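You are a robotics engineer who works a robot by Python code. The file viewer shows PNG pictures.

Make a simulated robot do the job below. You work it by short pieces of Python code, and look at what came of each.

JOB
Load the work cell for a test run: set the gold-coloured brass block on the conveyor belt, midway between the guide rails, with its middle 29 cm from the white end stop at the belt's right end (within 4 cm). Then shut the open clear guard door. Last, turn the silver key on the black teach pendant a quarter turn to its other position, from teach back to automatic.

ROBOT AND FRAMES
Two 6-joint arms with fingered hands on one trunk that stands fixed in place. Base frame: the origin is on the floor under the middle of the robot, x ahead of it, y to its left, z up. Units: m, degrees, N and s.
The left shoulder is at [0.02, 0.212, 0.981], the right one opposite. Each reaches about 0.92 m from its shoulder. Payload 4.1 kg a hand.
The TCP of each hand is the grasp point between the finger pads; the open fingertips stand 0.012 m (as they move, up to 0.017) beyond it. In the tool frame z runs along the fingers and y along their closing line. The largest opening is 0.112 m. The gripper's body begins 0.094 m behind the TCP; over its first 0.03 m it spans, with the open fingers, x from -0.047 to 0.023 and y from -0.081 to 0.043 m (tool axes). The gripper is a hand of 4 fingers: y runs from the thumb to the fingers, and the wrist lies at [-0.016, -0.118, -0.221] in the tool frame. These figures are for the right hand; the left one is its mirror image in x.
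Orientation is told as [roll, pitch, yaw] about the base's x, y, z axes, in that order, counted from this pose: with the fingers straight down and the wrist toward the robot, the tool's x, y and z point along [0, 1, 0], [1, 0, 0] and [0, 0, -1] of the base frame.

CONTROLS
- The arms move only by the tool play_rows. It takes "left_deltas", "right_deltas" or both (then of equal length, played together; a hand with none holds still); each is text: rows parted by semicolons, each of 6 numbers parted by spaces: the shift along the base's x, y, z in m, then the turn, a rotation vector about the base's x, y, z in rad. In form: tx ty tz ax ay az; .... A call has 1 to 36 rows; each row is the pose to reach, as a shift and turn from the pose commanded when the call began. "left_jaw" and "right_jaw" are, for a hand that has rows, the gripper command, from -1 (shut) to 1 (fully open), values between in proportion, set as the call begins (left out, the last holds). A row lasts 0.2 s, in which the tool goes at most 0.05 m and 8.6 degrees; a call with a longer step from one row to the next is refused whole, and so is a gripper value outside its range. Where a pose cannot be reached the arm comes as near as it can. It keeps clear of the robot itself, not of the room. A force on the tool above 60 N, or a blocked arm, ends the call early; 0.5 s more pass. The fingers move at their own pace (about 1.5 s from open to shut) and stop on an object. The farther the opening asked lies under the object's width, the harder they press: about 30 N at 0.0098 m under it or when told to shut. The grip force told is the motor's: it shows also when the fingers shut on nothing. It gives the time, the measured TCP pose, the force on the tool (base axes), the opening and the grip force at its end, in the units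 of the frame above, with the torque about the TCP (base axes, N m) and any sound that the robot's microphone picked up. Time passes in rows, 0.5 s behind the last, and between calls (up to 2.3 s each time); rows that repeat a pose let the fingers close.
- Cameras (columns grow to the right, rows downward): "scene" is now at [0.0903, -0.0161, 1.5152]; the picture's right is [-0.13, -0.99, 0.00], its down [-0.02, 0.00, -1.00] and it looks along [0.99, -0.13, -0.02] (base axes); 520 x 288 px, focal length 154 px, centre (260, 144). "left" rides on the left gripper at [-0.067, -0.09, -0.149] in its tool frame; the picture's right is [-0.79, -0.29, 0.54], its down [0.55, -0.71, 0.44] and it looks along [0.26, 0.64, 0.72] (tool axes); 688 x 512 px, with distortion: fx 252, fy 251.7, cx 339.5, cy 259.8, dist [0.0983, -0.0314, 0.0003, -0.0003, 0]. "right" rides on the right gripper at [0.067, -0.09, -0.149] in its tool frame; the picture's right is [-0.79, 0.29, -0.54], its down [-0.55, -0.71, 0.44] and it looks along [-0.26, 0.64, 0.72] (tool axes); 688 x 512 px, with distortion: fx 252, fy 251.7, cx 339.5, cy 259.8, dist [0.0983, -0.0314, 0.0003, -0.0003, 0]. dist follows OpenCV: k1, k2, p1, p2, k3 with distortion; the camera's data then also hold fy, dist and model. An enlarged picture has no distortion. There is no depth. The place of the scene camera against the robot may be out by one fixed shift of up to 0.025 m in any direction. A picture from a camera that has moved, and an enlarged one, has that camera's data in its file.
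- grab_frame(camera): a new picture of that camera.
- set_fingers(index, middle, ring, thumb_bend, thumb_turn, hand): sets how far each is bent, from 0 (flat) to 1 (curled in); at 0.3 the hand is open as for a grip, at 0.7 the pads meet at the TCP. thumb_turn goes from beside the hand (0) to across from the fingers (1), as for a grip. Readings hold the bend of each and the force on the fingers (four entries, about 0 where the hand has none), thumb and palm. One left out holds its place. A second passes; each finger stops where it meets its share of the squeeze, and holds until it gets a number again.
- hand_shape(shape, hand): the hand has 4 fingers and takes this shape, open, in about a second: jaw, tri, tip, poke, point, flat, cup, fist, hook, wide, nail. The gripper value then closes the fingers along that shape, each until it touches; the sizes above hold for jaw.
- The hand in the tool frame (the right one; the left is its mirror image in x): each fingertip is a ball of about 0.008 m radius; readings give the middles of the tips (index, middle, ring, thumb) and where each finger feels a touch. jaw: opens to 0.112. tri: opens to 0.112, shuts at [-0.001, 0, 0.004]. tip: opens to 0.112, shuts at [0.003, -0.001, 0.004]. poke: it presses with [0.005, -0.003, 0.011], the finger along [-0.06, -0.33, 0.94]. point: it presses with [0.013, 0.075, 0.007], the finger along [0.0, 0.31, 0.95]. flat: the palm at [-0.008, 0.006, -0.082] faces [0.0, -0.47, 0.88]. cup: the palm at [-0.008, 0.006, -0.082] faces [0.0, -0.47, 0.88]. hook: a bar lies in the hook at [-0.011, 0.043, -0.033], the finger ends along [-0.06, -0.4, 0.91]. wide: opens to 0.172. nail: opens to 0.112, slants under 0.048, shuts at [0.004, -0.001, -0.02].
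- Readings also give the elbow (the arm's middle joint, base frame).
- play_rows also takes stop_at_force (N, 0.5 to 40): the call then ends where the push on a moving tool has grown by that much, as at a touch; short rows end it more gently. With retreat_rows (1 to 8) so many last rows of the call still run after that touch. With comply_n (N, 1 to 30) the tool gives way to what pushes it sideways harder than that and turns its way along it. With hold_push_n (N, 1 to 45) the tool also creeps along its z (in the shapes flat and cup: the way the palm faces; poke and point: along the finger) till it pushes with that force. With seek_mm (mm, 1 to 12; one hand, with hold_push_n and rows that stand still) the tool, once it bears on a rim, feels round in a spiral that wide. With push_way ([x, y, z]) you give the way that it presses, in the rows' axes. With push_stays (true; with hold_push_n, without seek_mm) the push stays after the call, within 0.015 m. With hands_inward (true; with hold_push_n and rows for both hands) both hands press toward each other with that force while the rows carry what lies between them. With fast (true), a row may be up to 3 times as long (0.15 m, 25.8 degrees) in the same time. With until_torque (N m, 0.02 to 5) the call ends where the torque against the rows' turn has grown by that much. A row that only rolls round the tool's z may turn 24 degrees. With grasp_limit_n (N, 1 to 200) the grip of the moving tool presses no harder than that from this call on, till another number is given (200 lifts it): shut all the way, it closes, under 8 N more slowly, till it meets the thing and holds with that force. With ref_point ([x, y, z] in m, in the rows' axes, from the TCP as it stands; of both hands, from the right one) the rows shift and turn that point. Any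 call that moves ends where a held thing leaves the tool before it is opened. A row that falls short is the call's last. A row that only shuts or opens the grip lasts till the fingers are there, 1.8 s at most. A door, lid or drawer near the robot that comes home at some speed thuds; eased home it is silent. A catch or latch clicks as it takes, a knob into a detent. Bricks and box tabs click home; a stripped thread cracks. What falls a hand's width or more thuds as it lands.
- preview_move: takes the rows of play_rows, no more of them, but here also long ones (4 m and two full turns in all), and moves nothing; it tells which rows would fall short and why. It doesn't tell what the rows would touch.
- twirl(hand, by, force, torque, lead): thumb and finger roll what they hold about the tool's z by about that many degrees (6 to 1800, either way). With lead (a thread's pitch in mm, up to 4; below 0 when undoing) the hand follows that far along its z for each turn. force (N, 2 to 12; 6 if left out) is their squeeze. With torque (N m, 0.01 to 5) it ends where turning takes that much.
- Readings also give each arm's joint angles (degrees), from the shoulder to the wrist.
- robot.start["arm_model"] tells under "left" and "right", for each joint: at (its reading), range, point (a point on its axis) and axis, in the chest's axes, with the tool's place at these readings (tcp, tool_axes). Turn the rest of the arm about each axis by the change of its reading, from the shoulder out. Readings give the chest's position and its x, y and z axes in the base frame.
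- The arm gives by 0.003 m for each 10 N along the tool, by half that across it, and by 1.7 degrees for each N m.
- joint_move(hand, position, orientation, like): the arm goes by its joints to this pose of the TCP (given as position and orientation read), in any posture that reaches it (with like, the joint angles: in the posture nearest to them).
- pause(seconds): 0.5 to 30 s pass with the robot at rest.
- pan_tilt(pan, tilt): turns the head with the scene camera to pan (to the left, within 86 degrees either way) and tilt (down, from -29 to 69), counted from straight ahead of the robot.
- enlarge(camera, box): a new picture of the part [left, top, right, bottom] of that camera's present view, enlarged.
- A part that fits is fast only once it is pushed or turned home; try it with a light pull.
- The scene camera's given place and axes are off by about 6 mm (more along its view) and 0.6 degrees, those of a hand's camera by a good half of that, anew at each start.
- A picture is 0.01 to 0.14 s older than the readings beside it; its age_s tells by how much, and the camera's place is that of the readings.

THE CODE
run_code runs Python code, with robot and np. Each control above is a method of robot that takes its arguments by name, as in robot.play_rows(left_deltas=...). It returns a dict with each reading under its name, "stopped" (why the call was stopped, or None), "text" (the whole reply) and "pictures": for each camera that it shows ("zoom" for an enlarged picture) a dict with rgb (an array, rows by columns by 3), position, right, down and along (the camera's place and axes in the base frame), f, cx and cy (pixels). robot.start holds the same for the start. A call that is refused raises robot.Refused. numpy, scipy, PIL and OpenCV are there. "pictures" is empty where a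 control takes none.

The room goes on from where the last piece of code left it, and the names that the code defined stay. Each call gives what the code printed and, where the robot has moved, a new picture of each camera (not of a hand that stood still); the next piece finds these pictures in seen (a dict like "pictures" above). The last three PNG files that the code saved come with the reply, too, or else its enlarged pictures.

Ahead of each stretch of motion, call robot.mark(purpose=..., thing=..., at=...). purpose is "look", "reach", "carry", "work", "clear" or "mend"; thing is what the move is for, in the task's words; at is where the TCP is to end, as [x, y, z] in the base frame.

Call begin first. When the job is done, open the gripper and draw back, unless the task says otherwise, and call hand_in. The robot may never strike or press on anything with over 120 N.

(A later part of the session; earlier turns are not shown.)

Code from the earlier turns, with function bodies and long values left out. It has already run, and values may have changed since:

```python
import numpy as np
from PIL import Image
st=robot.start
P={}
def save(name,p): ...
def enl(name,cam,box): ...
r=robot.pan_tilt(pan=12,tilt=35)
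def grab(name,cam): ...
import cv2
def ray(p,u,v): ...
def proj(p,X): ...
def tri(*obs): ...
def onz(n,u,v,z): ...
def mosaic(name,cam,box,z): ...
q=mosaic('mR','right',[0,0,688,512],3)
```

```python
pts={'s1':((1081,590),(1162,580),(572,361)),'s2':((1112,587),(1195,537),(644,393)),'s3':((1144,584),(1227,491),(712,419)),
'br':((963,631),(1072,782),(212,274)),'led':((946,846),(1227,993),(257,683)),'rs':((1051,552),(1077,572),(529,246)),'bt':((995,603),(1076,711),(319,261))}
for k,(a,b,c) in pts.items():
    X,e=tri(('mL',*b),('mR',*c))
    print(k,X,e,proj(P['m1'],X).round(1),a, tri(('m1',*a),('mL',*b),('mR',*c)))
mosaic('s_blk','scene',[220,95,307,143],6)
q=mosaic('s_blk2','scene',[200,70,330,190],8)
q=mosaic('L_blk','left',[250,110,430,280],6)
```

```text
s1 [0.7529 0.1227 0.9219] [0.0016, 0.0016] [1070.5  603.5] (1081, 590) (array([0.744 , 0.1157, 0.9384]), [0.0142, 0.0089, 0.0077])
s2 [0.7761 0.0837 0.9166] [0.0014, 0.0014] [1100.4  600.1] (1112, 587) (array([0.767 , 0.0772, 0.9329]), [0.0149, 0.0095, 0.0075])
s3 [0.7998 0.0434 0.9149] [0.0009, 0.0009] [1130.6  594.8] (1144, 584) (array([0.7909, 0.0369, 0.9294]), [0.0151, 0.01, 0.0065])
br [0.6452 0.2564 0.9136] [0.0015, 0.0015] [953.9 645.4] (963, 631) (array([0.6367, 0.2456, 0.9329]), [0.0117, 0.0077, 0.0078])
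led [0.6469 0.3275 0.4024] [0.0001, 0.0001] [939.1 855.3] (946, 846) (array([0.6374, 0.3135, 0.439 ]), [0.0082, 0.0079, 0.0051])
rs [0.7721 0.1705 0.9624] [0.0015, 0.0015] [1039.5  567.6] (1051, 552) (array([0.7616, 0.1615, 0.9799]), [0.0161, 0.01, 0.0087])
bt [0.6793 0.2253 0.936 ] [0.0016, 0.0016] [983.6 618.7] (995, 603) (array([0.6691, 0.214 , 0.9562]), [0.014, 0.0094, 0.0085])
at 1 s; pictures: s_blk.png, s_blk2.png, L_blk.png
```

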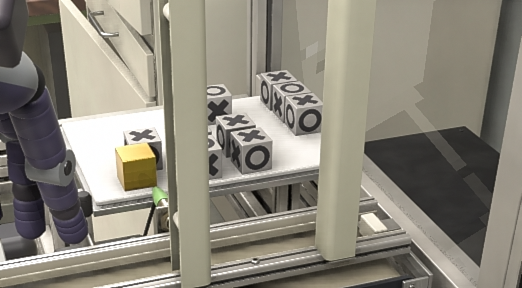

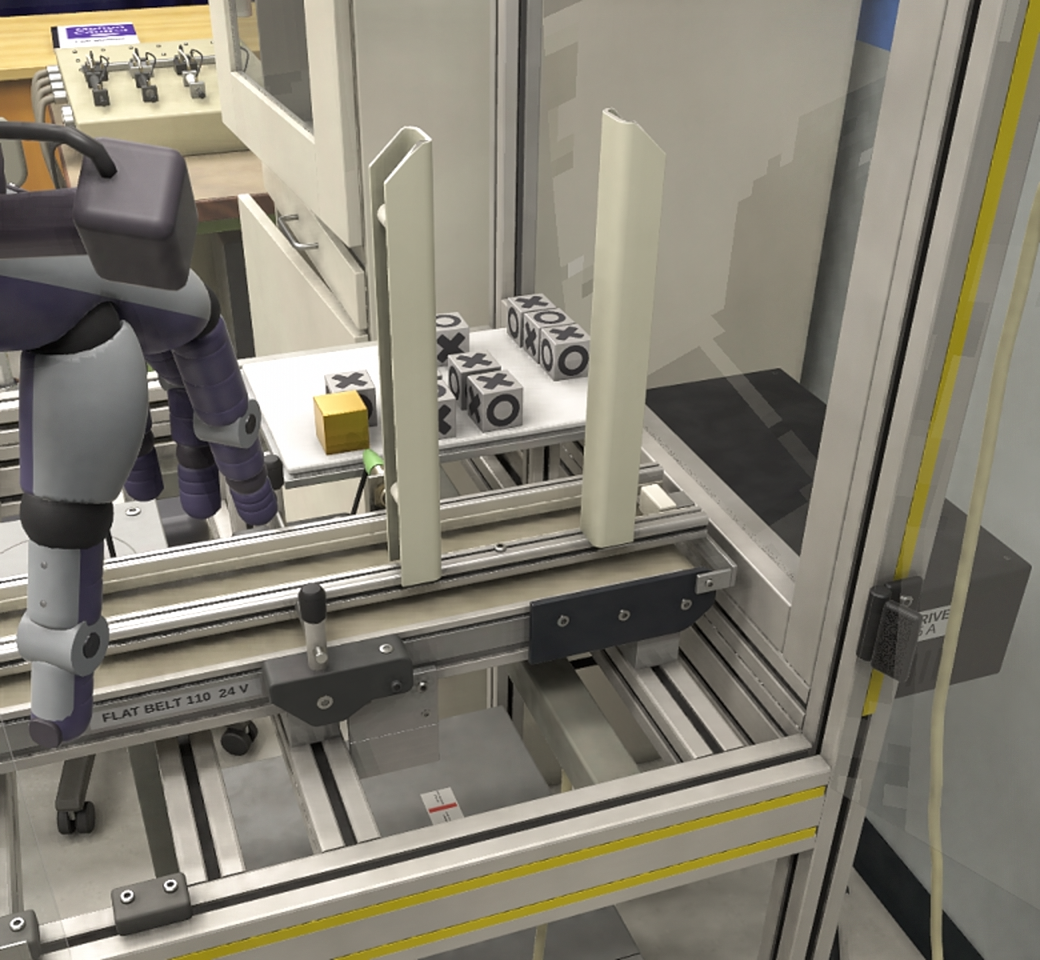

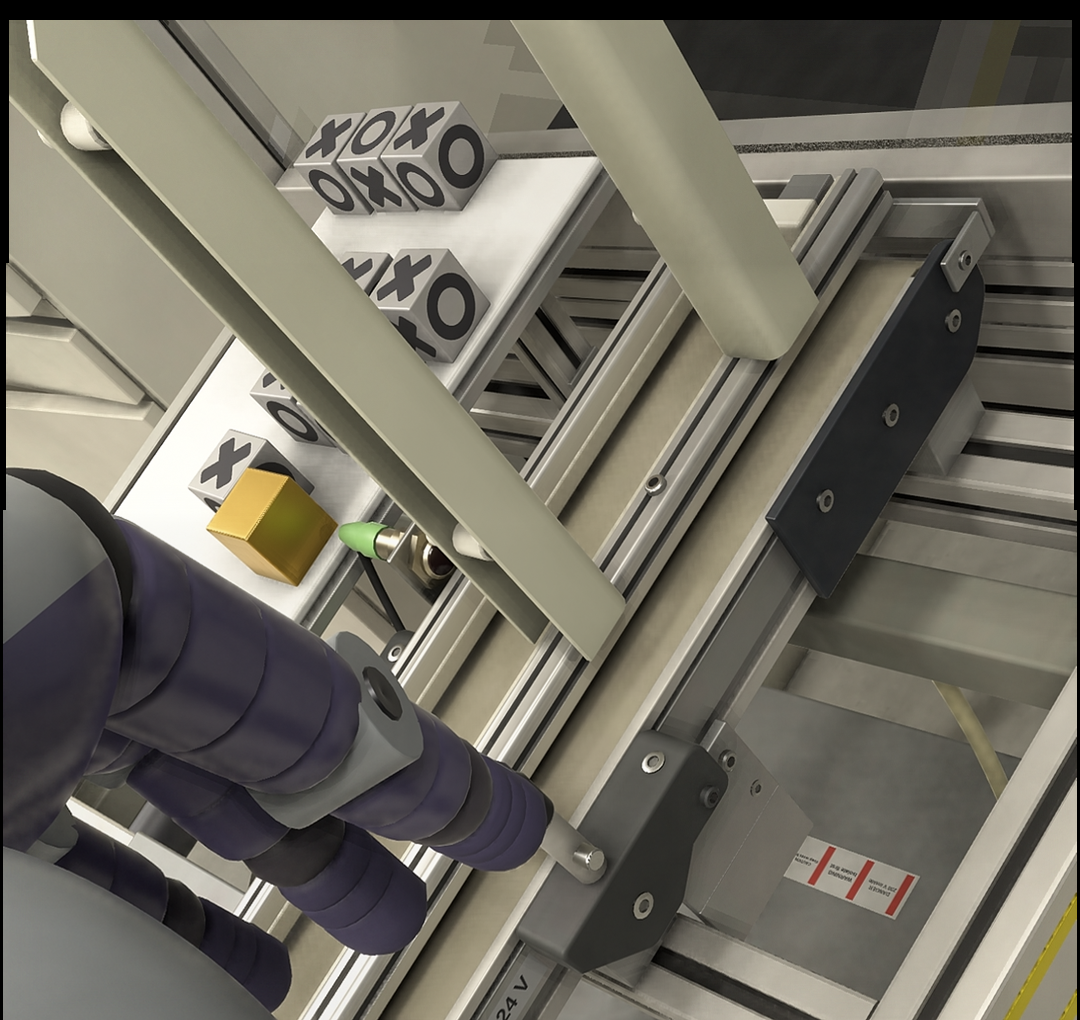

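```python
q=mosaic('R_blk','right',[10,0,330,240],5)
q=mosaic('s_pend','scene',[325,5,420,80],10)
q=mosaic('s_low','scene',[150,140,330,260],8)
```

```text
at 1 s; pictures: R_blk.png, s_pend.png, s_low.png
```

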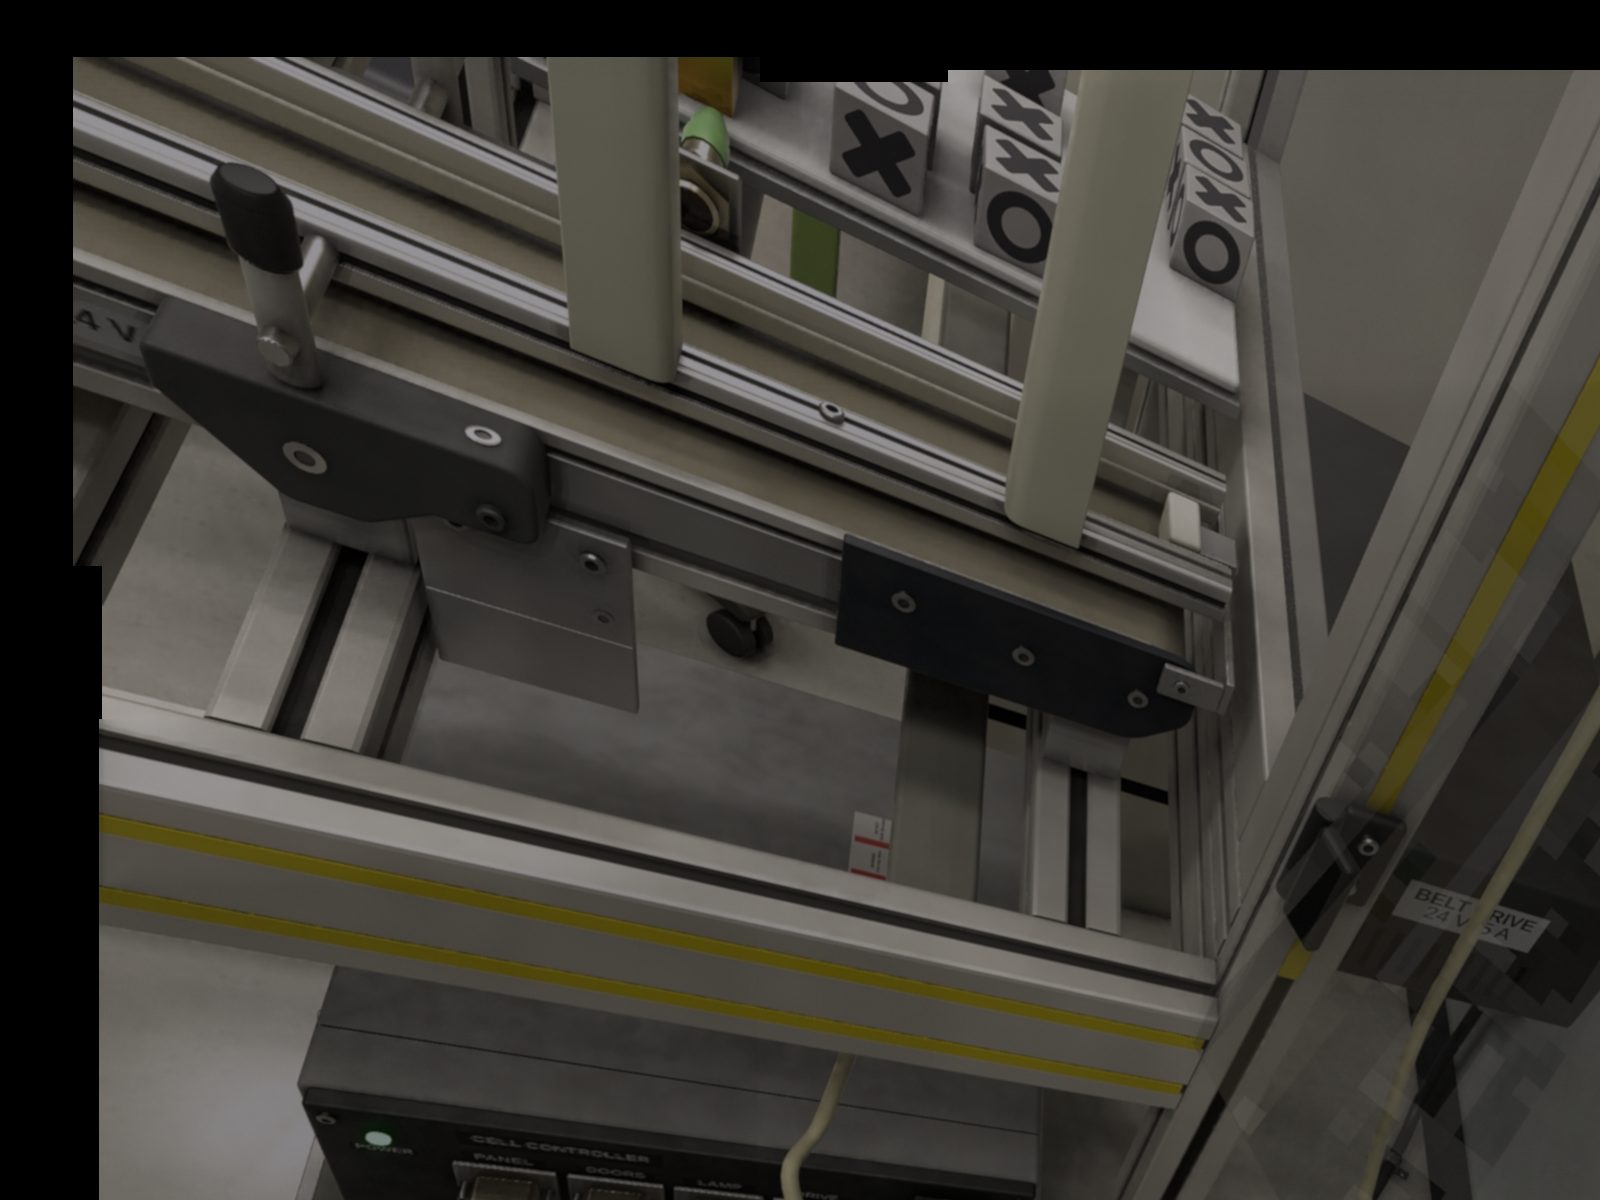

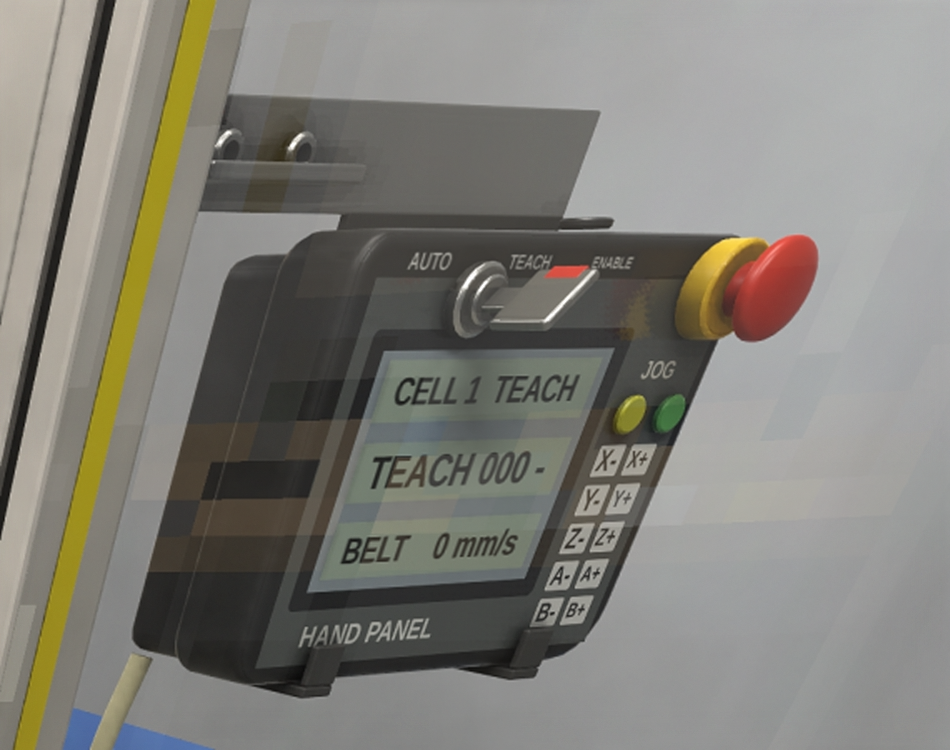

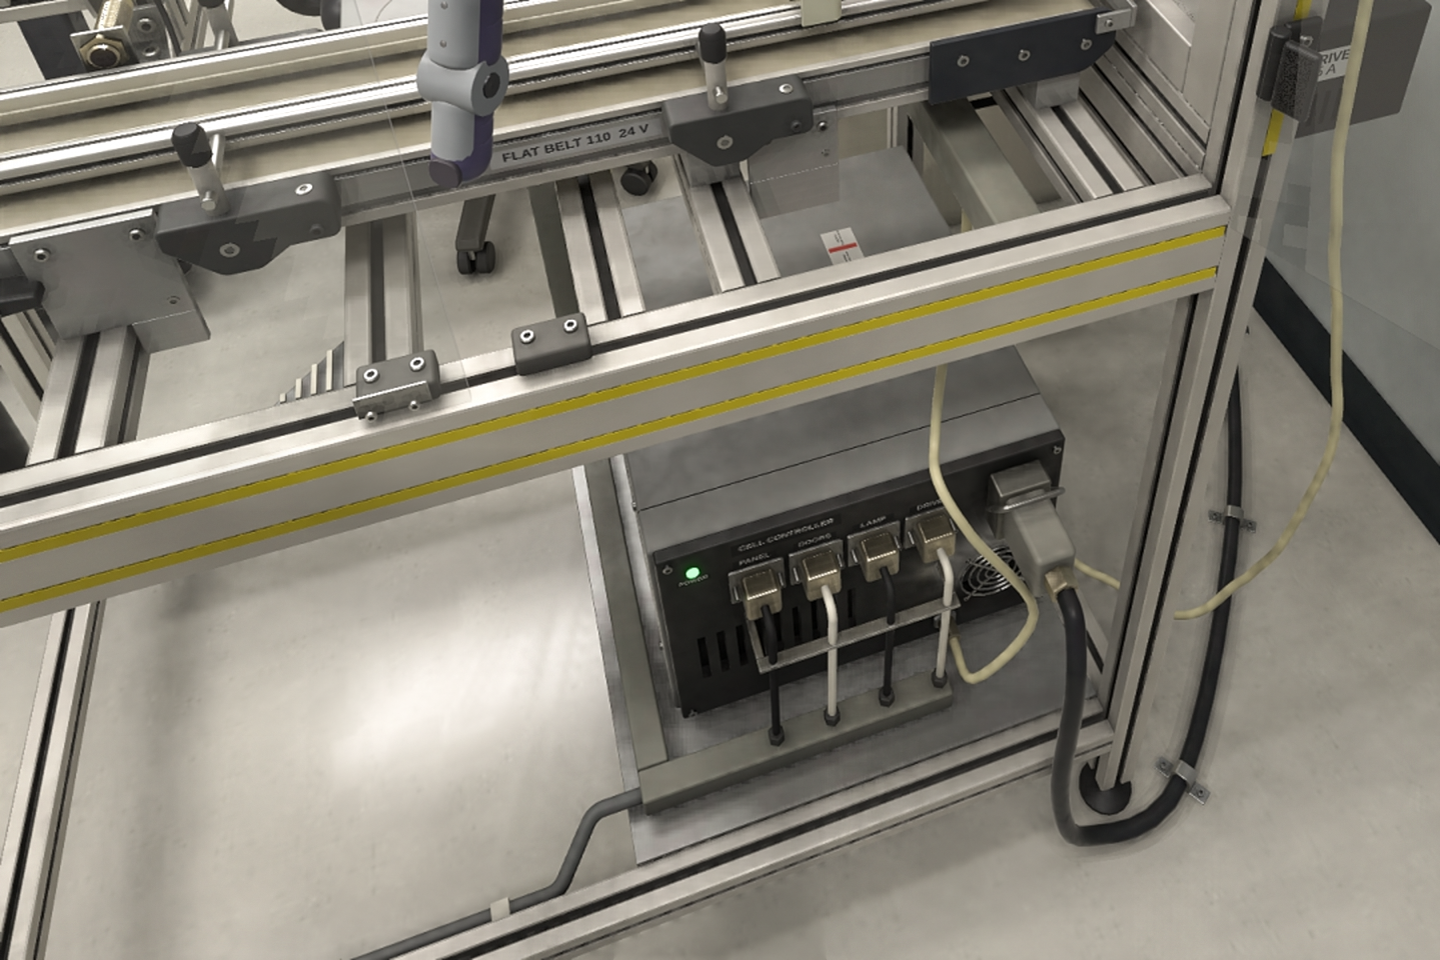

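```python
from scipy.optimize import least_squares
from scipy.spatial.transform import Rotation as Rot
CAM={}
def camof(n):
    if n in CAM: return CAM[n]
    if n.startswith(('s_','m1','pend0','blk0','scene')): return 'scene'
    if n.startswith(('L_','mL','blkL','left')): return 'left'
    return 'right'
corr={'shift':np.zeros(3),'scene':np.zeros(6),'left':np.zeros(6),'right':np.zeros(6)}
def cc(n,c=None):
    c=c or corr
    p=dict(P[n]); k=camof(n)
    M=np.array([p['right'],p['down'],p['along']]).T
    U,_,Vt=np.linalg.svd(M); M=U@Vt
    pos=np.array(p['position'])+M@c[k][:3]+(c['shift'] if k=='scene' else 0)
    M2=M@Rot.from_rotvec(c[k][3:]).as_matrix()
    p.update(position=pos,right=M2[:,0],down=M2[:,1],along=M2[:,2]); return p
def tri(*obs):
    A=np.zeros((3,3)); b=np.zeros(3); R=[]
    for n,u,v in obs:
        o,d=ray(cc(n),u,v); M=np.eye(3)-np.outer(d,d); A+=M; b+=M@o; R.append((o,M))
    X=np.linalg.solve(A,b)
    return X.round(4),[round(float(np.linalg.norm(M@(X-o))),4) for o,M in R]
def onz(n,u,v,z):
    o,d=ray(cc(n),u,v); return (o+d*(z-o[2])/d[2]).round(4)
def onplane(n,u,v,p0,nn):
    o,d=ray(cc(n),u,v); return (o+d*((np.array(p0)-o)@nn)/(d@nn)).round(4)
OBS={
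's1':[('s_blk2',562,621),('L_blk',825,500),('R_blk',903,601)],
's2':[('s_blk2',624,615),('L_blk',891,414),('R_blk',1023,655)],
's3':[('s_blk2',686,605),('L_blk',953,320),('R_blk',1137,699)],
's4':[('s_blk2',709,582),('L_blk',965,260),('R_blk',1181,687)],
'br':[('s_blk2',324,702),('L_blk',644,905),('R_blk',304,457)],
'bt':[('s_blk2',386,649),('L_blk',653,761),('R_blk',482,435)],
'rs':[('s_blk2',499,547),('L_blk',655,483),('R_blk',831,410)],
'hex':[('s_blk2',320,657),('L_blk',590,858),('R_blk',276,346)],
'led':[('s_low',692,573),('mL',1227,993),('R_blk',378,1138)],
'c1':[('s_low',571,324),('mL',1100,990)],
'c2':[('s_low',527,336),('mL',1081,1022)],
'py':[('s_pend',629,414),('mR',1659,55),('pend0',309,155)],
'pg':[('s_pend',669,413),('mR',1674,83),('pend0',322,153.5)],
'pB':[('s_pend',576,610),('mR',1523,214),('pend0',317,215.5)],
'y1':[('s_low',1224,230),('mL',1437,526),('R_blk',1203,1044)],
'y2':[('s_low',1215,271),('mL',1443,557),('R_blk',1183,1088)],
'hs':[('s_low',1306,40),('R_blk',1368,847)],
'Lth':[('s_low',490,85),('mL',1103,1162)],
'Lix':[('s_blk2',250,425),('L_blk',381,692)],
'Rth':[('m1',1652,721),('mR',928,1167)],
'Rix':[('m1',1549,560),('mR',1088,696)],
'lb':[('s_low',42,256),('mL',747,1250)],
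'lb2':[('s_low',137,234),('mL',788,1186)],
}
def bundle(OBS,verbose=True):
    names=list(OBS)
    X0=np.array([tri(*OBS[k])[0] for k in names])
    def unpack(x): return {'shift':x[:3],'scene':x[3:9],'left':x[9:15],'right':x[15:21]}
    sig=np.r_[[.013]*3,[.003,.003,.005],[.006]*3,[.002]*3,[.0035]*3,[.002]*3,[.0035]*3]
    def res(x):
        c=unpack(x); X=x[21:].reshape(-1,3); r=[x[:21]/sig]
        cams={}
        for k,Xk in zip(names,X):
            for n,u,v in OBS[k]:
                if n not in cams: cams[n]=cc(n,c)
                p=cams[n]
                r.append((proj(p,Xk)-[u,v])/max(1.0,p['f']*0.0012))
        if 'Lth' in names:
            for a,b in [('Lth','Rth'),('Lix','Rix')]:
                A=X[names.index(a)]-st['left_position']; B=X[names.index(b)]-st['right_position']
                r.append((A*[1,-1,1]-B)/0.001)
        return np.concatenate(r)
    x0=np.r_[corr['shift'],corr['scene'],corr['left'],corr['right'],X0.ravel()]
    s=least_squares(res,x0,loss='soft_l1',f_scale=2.0)
    corr.update(unpack(s.x.copy()))
    if verbose:
        print({k:v.round(4) for k,v in corr.items()},s.cost)
        for k in names: print(k,*tri(*OBS[k]))
bundle(OBS)
print('block')
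B={'fr':[('s_blk2',367,404),('L_blk',284,476)],'fl':[('s_blk2',322,412),('L_blk',243,543)],'bl':[('s_blk2',314,396),('L_blk',206,528)],'br':[('s_blk2',356,390),('L_blk',250,467)],
'Bfr':[('s_blk2',368,447),('L_blk',338,528),('R_blk',731,114)],'Bfl':[('s_blk2',325,454),('L_blk',298,585)]}
for k in B: print(k,*tri(*B[k]))
```

```text
{'shift': array([ 0.003 ,  0.0057, -0.0214]), 'scene': array([-0.0001,  0.0002,  0.003 , -0.0032, -0.0116, -0.0053]), 'left': array([ 0.001 ,  0.0018,  0.002 ,  0.0012, -0.0009, -0.0042]), 'right': array([ 0.0012, -0.0019, -0.0025, -0.0012, -0.001 ,  0.0006])} 14.287973887925325
s1 [0.7516 0.1237 0.9237] [0.0002, 0.0003, 0.0001]
s2 [0.7753 0.0847 0.918 ] [0.0003, 0.0003, 0.0001]
s3 [0.8008 0.0444 0.9152] [0.0006, 0.0006, 0.0003]
s4 [0.8061 0.0303 0.932 ] [0.0005, 0.0003, 0.0003]
br [0.6431 0.2562 0.917 ] [0.0005, 0.0003, 0.0002]
bt [0.6769 0.2248 0.9394] [0.0001, 0.0002, 0.0002]
rs [0.7705 0.1712 0.9644] [0.0003, 0.0002, 0.0001]
hex [0.6435 0.2565 0.9535] [0.0004, 0.0002, 0.0003]
led [0.6431 0.3248 0.4141] [0.0006, 0.0005, 0.0001]
c1 [0.5131 0.3071 0.8809] [0.0003, 0.0003]
c2 [0.5016 0.3289 0.8783] [0.0001, 0.0001]
py [ 0.836  -0.2787  1.3856] [0.0001, 0.0003, 0.0003]
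pg [ 0.8465 -0.2961  1.3854] [0.0002, 0.0, 0.0002]
pB [ 0.8453 -0.2912  1.32  ] [0.0003, 0.0003, 0.0001]
y1 [ 0.7179 -0.0617  0.8371] [0.0003, 0.0012, 0.0009]
y2 [ 0.7193 -0.0621  0.7983] [0.0006, 0.0004, 0.0008]
hs [ 0.7198 -0.0848  0.9948] [0.0005, 0.0005]
Lth [0.3381 0.2026 1.2016] [0.0002, 0.0002]
Lix [0.4459 0.1937 1.2189] [0.0001, 0.0001]
Rth [ 0.3379 -0.2031  1.2004] [0.0001, 0.0001]
Rix [ 0.4429 -0.1932  1.22  ] [0.0001, 0.0001]
lb [0.4579 0.5883 0.928 ] [0.0003, 0.0003]
lb2 [0.4802 0.5435 0.9326] [0.0002, 0.0002]
block
fr [0.8937 0.3012 0.9955] [0.0016, 0.0016]
fl [0.8581 0.3246 1.0039] [0.0017, 0.0017]
bl [0.9073 0.348  0.9915] [0.0007, 0.0007]
br [0.91   0.3141 0.999 ] [0.0005, 0.0005]
Bfr [0.8847 0.2989 0.9643] [0.0009, 0.0016, 0.0008]
Bfl [0.8504 0.3208 0.9748] [0.0001, 0.0001]
at 1 s; pictures: none, as the robot has not moved
```

```python
T={'c3FTL':[('R_blk',1183,208),('s_blk2',556,345),('L_blk',434,151)],
'c3FBL':[('R_blk',1170,268),('s_blk2',555,380),('L_blk',462,211)],
'c3FBR':[('R_blk',1237,298),('s_blk2',588,375),('L_blk',497,160)],
'c2FBL':[('R_blk',975,245),('s_blk2',482,432),('L_blk',452,363)],
'c2FTL':[('R_blk',981,168),('s_blk2',482,395),('L_blk',423,301)],
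'c1FBR':[('R_blk',921,216),('s_blk2',455,436)],
'post1_bl':[('R_blk',570,347),('s_blk2',402,586),('L_blk',588,661)],
'post2_br':[('R_blk',1079,547),('s_blk2',634,543),('L_blk',818,300)],
'post1top':[('s_blk2',386,181),('mL',764,352)],
'post1top2':[('s_blk2',431,140),('mL',765,283)],
'post2top':[('s_blk2',665,153),('mL',950,106)],
'stop_bl':[('R_blk',1167,492),('s_blk2',641,488)],
'stop_br':[('R_blk',1199,502),('s_blk2',658,484)],
'sens':[('R_blk',709,109),('s_blk2',367,451),('L_blk',341,531)],
'knob':[('R_blk',245,182),('s_blk2',311,590)],
'blueTL':[('R_blk',846,535),('s_blk2',531,603),('L_blk',768,517)],
}
for k in T: print(k,*tri(*T[k]))
def zoom(name,cam,box,up=2):
    p=dict(robot.enlarge(camera=cam,box=box)['pictures']['zoom'])
    if up!=1:
        p['rgb']=cv2.resize(p['rgb'],None,fx=up,fy=up,interpolation=cv2.INTER_CUBIC)
        p['f']*=up; p['cx']=(p['cx']+.5)*up-.5; p['cy']=(p['cy']+.5)*up-.5
    save(name,p); return p
zoom('s_b3','scene',[228,109,264,129],2)
zoom('L_b3','left',[270,170,330,215],2);
```

```text
c3FTL [1.0171 0.1748 1.0016] [0.0022, 0.0023, 0.0012]
c3FBL [1.0319 0.1797 0.9643] [0.0004, 0.0013, 0.0009]
c3FBR [1.0539 0.1534 0.9625] [0.0016, 0.0004, 0.0013]
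c2FBL [0.9295 0.2191 0.9638] [0.0001, 0.0003, 0.0002]
c2FTL [0.9124 0.2121 1.0044] [0.0009, 0.0028, 0.0021]
c1FBR [0.919  0.2381 0.9639] [0.0001, 0.0001]
post1_bl [0.7148 0.2244 0.962 ] [0.0006, 0.0005, 0.0005]
post2_br [0.8009 0.0843 0.9618] [0.0005, 0.0013, 0.0008]
post1top [0.7111 0.2215 1.2245] [0.001, 0.001]
post1top2 [0.7428 0.2048 1.2373] [0.0003, 0.0003]
post2top [0.8029 0.0846 1.2214] [0.0005, 0.0005]
stop_bl [0.8756 0.0875 0.9608] [0.0, 0.0]
stop_br [0.8836 0.076  0.9616] [0.0005, 0.0005]
sens [0.8674 0.2943 0.9715] [0.0002, 0.0007, 0.0006]
knob [0.65   0.2605 0.9977] [0.0004, 0.0004]
blueTL [0.7445 0.1442 0.9404] [0.0001, 0.0002, 0.0001]
at 1 s; pictures: s_b3.png, L_b3.png
```

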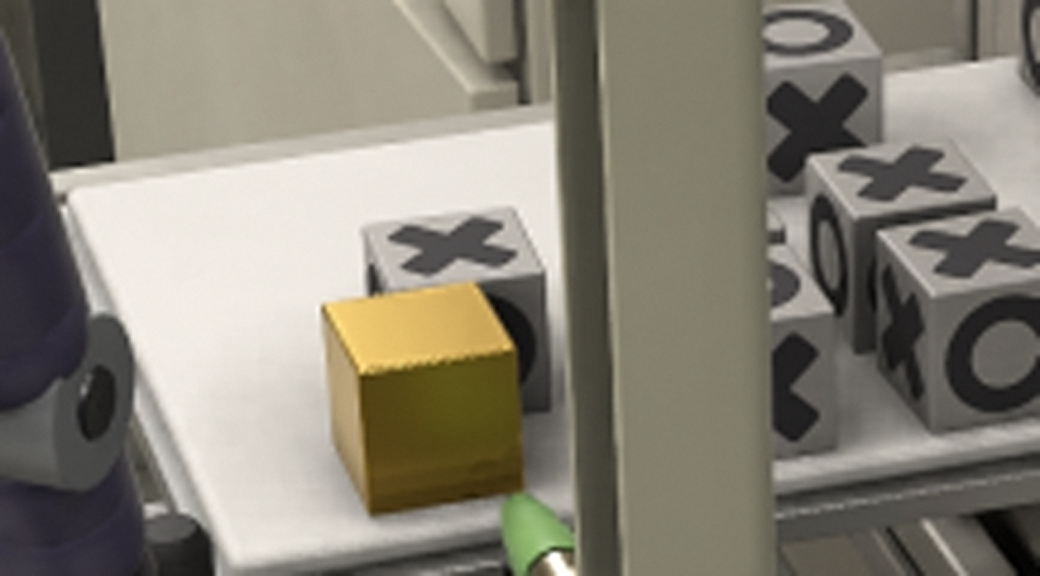

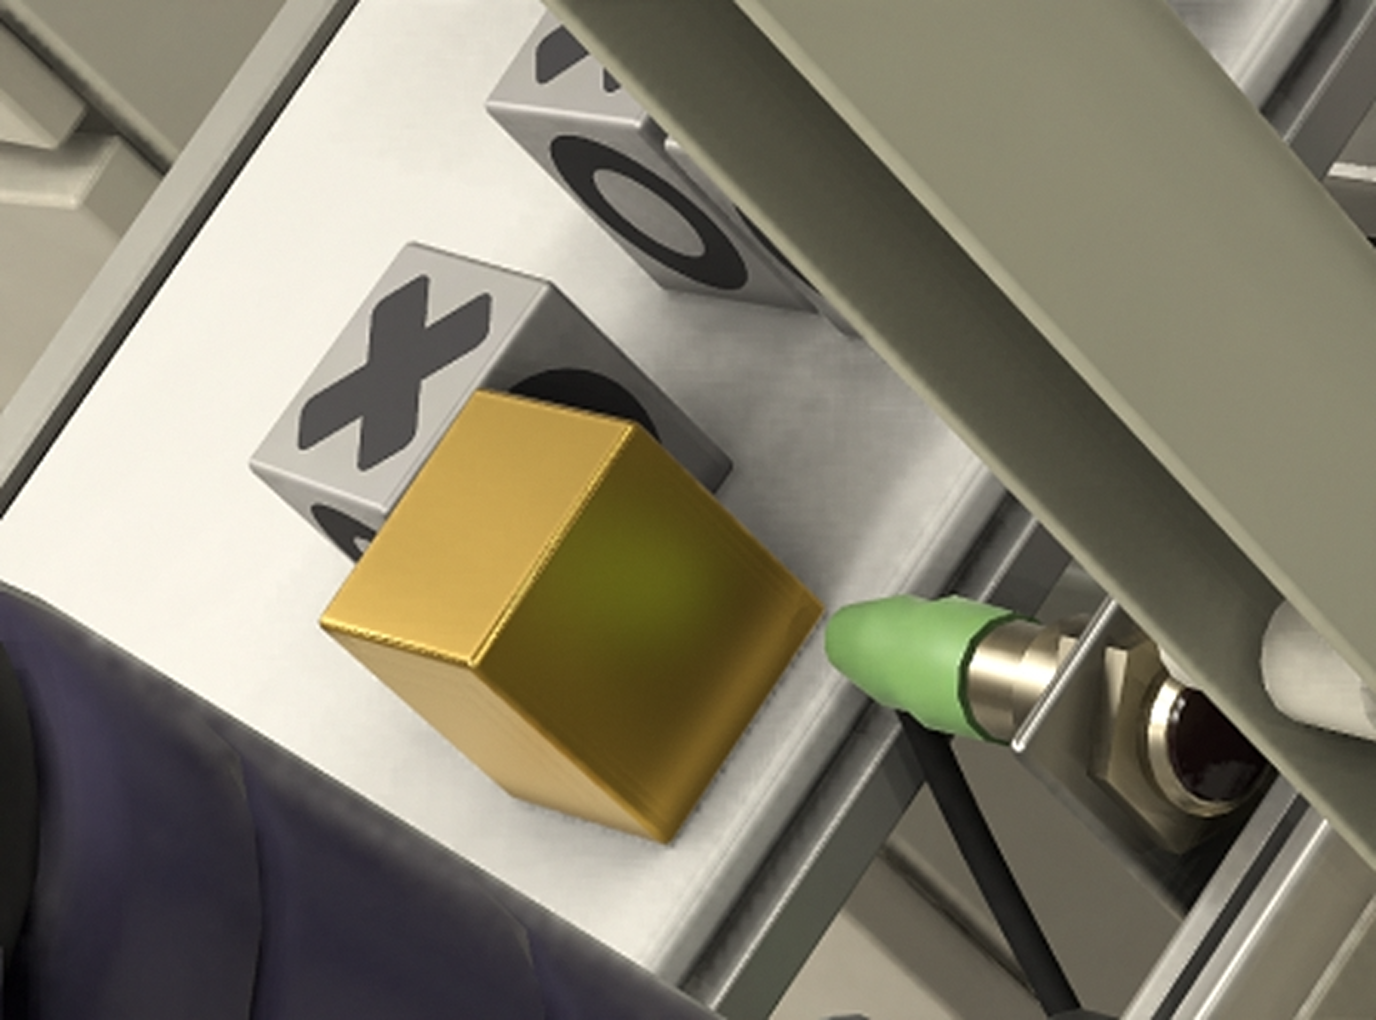

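```python
def fitbox(obs,z0,x0,fix=None):
    # obs: (img,u,v,(a,b,c)) a:+right b:+back c:0/1
    def corner(x,s):
        th=x[2]; uu=np.array([np.sin(th),-np.cos(th),0]); vv=np.array([np.cos(th),np.sin(th),0])
        return np.array([x[0],x[1],z0])+uu*s[0]*x[3]/2+vv*s[1]*x[4]/2+np.array([0,0,s[2]*x[5]])
    def res(x): return np.concatenate([(proj(cc(n),corner(x,s))-[u,v])/P[n]['f']*1000 for n,u,v,s in obs])
    s=least_squares(res,x0); return s.x,np.abs(s.fun).max()
ob=[('s_b3',323,305,(-1,1,1)),('s_b3',473,283,(1,1,1)),('s_b3',516,349,(1,-1,1)),('s_b3',361,374,(-1,-1,1)),('s_b3',371,514,(-1,-1,0)),('s_b3',523,490,(1,-1,0)),('s_b3',332,440,(-1,1,0)),
('L_b3',320,622,(-1,1,1)),('L_b3',479,390,(1,1,1)),('L_b3',635,424,(1,-1,1)),('L_b3',476,665,(-1,-1,1)),('L_b3',668,846,(-1,-1,0)),('L_b3',823,608,(1,-1,0)),('L_b3',515,797,(-1,1,0)),('R_blk',731,114,(1,-1,0))]
x,e=fitbox(ob,0.964,[.89,.32,.55,.035,.035,.035]); print(x.round(4),np.degrees(x[2]),e)
ob2=[('s_b3',364,227,(-1,1,1)),('s_b3',511,207,(1,1,1)),('s_b3',545,268,(1,-1,1)),('s_b3',551,408,(1,-1,0)),
('L_b3',250,463,(-1,1,1)),('L_b3',409,242,(1,1,1)),('L_b3',548,281,(1,-1,1)),('L_b3',733,466,(1,-1,0))]
x2,e=fitbox(ob2,0.964,[.93,.33,.55,.035,.035,.035]); print(x2.round(4),np.degrees(x2[2]),e)
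print('nb',onz('L_b3',668,291,.964),onz('L_b3',487,104,.964+x2[5]),onz('L_b3',640,126,.964+x2[5]),onz('R_blk',830,177,.964),onz('R_blk',921,216,.964))
print('plate',onz('s_b3',226,563,.964),onz('s_b3',70,197,.964),onz('R_blk',1240,386,.964))
# rails: front rail top line
a=onz('mL',511,1468,.962);b=onz('L_blk',868,175,.962); print(a,b,np.degrees(np.arctan2(*(b-a)[[1,0]])))
print(tri(('m1',412,680),('mL',508,1473)),tri(('m1',440,636),('mL',488,1377)))
q=mosaic('s_belt','scene',[90,105,300,200],8)
```

```text
[0.8905 0.3216 0.5611 0.0331 0.0333 0.0331] 32.14901689940558 2.217251178520323
[0.9279 0.3255 0.5112 0.0332 0.0327 0.0337] 29.289301607100857 0.7738221492828506
nb [0.9628 0.3038 0.964 ] [0.9638 0.3036 0.9977] [0.9354 0.2856 0.9977] [0.8969 0.2644 0.964 ] [0.9189 0.238  0.964 ]
plate [0.8419 0.3492 0.964 ] [1.0023 0.4471 0.964 ] [0.9856 0.1126 0.964 ]
[0.3963 0.7692 0.962 ] [0.8454 0.0409 0.962 ] -58.340293845267404
(array([0.3943, 0.7705, 0.9626]), [0.0001, 0.0001]) (array([0.4549, 0.8075, 0.9639]), [0.0008, 0.0008])
at 1 s; pictures: s_belt.png
```

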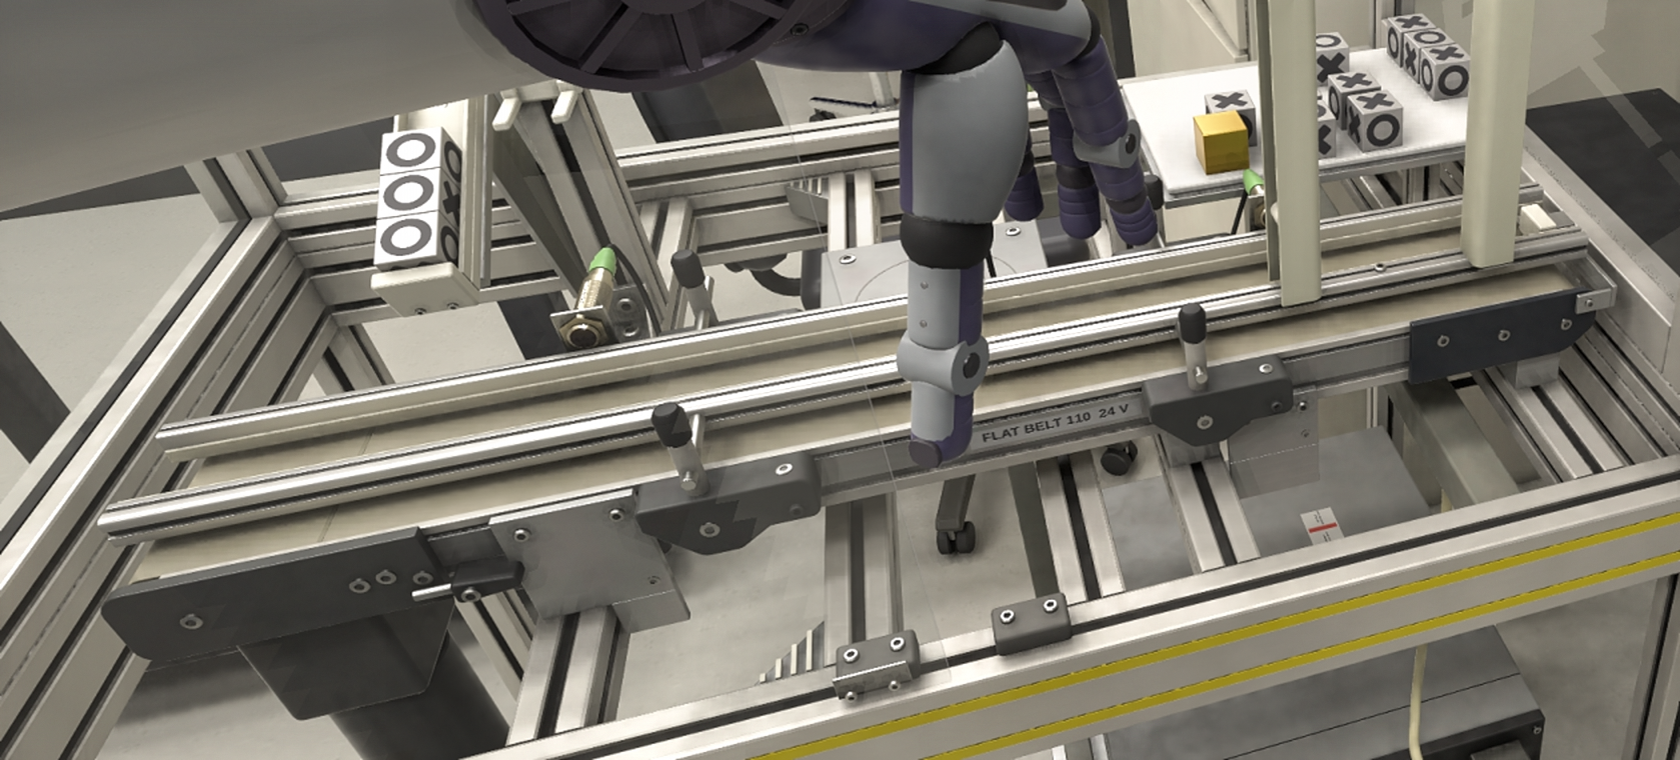

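```python
TH=np.radians(31.7)
V=np.array([np.cos(TH),np.sin(TH),0]); U=np.array([np.sin(TH),-np.cos(TH),0]); K=np.array([0,0,1.])
def toC(X): X=np.array(X); return np.stack([X@U,X@V,X[...,2]],-1).round(4)
def frC(u,v,z): return u*U+v*V+z*K
AM=st['arm_model']; CH=np.array([0.0,0.0,0.981])
JI=[0,1,3,4,5,6]
def fk(side,q,full=False):
    m=AM[side]; R=np.eye(3); t=np.zeros(3); out=[]
    for i in range(7):
        ax=np.array(m['axis'][i]); p=np.array(m['point'][i])
        if i!=2:
            Ri=Rot.from_rotvec(ax/np.linalg.norm(ax)*np.radians(q[i]-m['at'][i])).as_matrix()
            t=t+R@(p-Ri@p); R=R@Ri
        out.append((R.copy(),t+CH))
    pos=R@np.array(m['tcp'])+t+CH; Rt=R@np.array(m['tool_axes']).T
    return (pos,Rt,out) if full else (pos,Rt)
def ik(side,pos,Rt,q0,w=0.2):
    m=AM[side]; lo=np.array([m['range'][i][0] for i in JI]); hi=np.array([m['range'][i][1] for i in JI])
    def full(x): q=np.zeros(7); q[JI]=x; return q
    def res(x):
        p,R=fk(side,full(x)); return np.r_[p-pos,w*Rot.from_matrix(R@Rt.T).as_rotvec()]
    s=least_squares(res,np.clip(np.array(q0,float)[JI],lo+1e-3,hi-1e-3),bounds=(lo,hi),xtol=1e-7,ftol=1e-9)
    return full(s.x),np.linalg.norm(s.fun)
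def allik(side,pos,Rt,n=25,seed=0):
    rng=np.random.default_rng(seed); m=AM[side]; sols=[]; best=(9,None)
    for _ in range(n):
        q0=np.array([rng.uniform(*r) for r in m['range']])
        q,e=ik(side,pos,Rt,q0)
        if e<best[0]: best=(e,q)
        if e<5e-4 and not any(np.abs(q-s).max()<3 for s in sols): sols.append(q)
    return sols,best
R0=np.array([[0,1,0],[1,0,0],[0,0,-1.]]).T
def rpy2R(o): return Rot.from_euler('xyz',o,degrees=True).as_matrix()@R0
def R2rpy(R): return Rot.from_matrix(R@R0.T).as_euler('xyz',degrees=True)
def Rside(p,yaw=0,roll=0):
    p=np.radians(p); z=np.cos(p)*V-np.sin(p)*K; y=U; x=np.cross(y,z)
    R=np.array([x,y,z]).T
    return Rot.from_rotvec(K*np.radians(yaw)).as_matrix()@Rot.from_rotvec(V*np.radians(roll)).as_matrix()@R
BLK=np.array([0.8905,0.3216,0.9805]); print(toC(BLK))
np.set_printoptions(suppress=True,precision=4,linewidth=160)
for p in [10,20,30,40,50]:
    s,b=allik('left',BLK+[0,0,.005],Rside(p),14)
    print(p,[x.round(0) for x in s],round(b[0],4),b[1].round(0))
```

```text
[0.1943 0.9266 0.9805]
10 [array([  1.,  62.,   0.,  50., -16., -13., -89.])] 0.0 [  1.  62.   0.  50. -16. -13. -89.]
20 [array([   0.,   66.,    0.,   29.,    6.,   12., -104.]), array([  2.,  62.,   0.,  48., -49.,  -4., -50.])] 0.0 [  2.  62.   0.  48. -49.  -4. -50.]
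30 [] 0.0084 [  11.   70.    0.   20. -156.  -26.   61.]
40 [] 0.0289 [  11.   69.    0.   18. -159.  -32.   70.]
50 [] 0.0501 [  12.   68.    0.   18. -161.  -37.   76.]
at 1 s; pictures: none, as the robot has not moved
```

```python
def onv(n,u,v,vv): return toC(onplane(n,u,v,V*vv,V))
for k in ['c1','c2','y1','y2','hs','rs','bt','hex','s1','s4']: print(k,toC(tri(*OBS[k])[0]))
for k in T: print(k,toC(tri(*T[k])[0]))
for vv in [.565,.575,.585]:
    print(vv,onv('s_belt',800,160,vv),onv('s_belt',948,685,vv),onv('scene0',67,60,vv),onv('scene0',69.7,210,vv),onv('mL',1088,1090,vv))
print('backknob',tri(('s_belt',1153,178),('L_blk',400,637)), onv('s_belt',1153,178,.86), onv('s_belt',685,256,.86),onv('s_belt',667,408,.69),onv('s_belt',1191,308,.69))
zoom('s_edge','scene',[180,160,240,193],2)
zoom('L_edge','left',[320,320,400,380],2)
zoom('L_rail','left',[140,420,240,500],2);
```

```text
c1 [0.0083 0.5979 0.8809]
c2 [-0.0163  0.5996  0.8783]
y1 [0.4297 0.5784 0.8371]
y2 [0.4308 0.5794 0.7983]
hs [0.4504 0.5679 0.9948]
rs [0.2592 0.7455 0.9644]
bt [0.1644 0.694  0.9394]
hex [0.1199 0.6823 0.9535]
s1 [0.2897 0.7045 0.9237]
s4 [0.3978 0.7018 0.932 ]
c3FTL [0.3857 0.9572 1.0016]
c3FBL [0.3893 0.9724 0.9643]
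c3FBR [0.4233 0.9773 0.9625]
c2FBL [0.302  0.906  0.9638]
c2FTL [0.299  0.8877 1.0044]
c1FBR [0.2803 0.907  0.9639]
post1_bl [0.1847 0.7261 0.962 ]
post2_br [0.3491 0.7257 0.9618]
post1top [0.1852 0.7214 1.2245]
post1top2 [0.2161 0.7396 1.2373]
post2top [0.3499 0.7276 1.2214]
stop_bl [0.3857 0.7909 0.9608]
stop_br [0.3996 0.7917 0.9616]
sens [0.2054 0.8926 0.9715]
knob [0.1199 0.6899 0.9977]
blueTL [0.2685 0.7092 0.9404]
0.565 [-0.0476  0.565   1.1914] [-0.0514  0.565   0.8743] [-0.0476  0.565   1.6534] [-0.0488  0.565   1.3487] [-0.0453  0.565   0.8897]
0.575 [-0.049   0.575   1.1866] [-0.0529  0.575   0.8628] [-0.0499  0.575   1.6567] [-0.051   0.575   1.3458] [-0.0488  0.575   0.8705]
0.585 [-0.0504  0.585   1.1818] [-0.0544  0.585   0.8513] [-0.052   0.585   1.6599] [-0.0532  0.585   1.3428] [-0.0524  0.585   0.8512]
backknob (array([0.502 , 0.2071, 1.1773]), [0.0043, 0.0043]) [0.1307 0.86   0.9963] [-0.1721  0.86    0.9949] [-0.1643  0.69    1.    ] [0.1201 0.6899 0.9994]
at 1 s; pictures: s_edge.png, L_edge.png, L_rail.png
```

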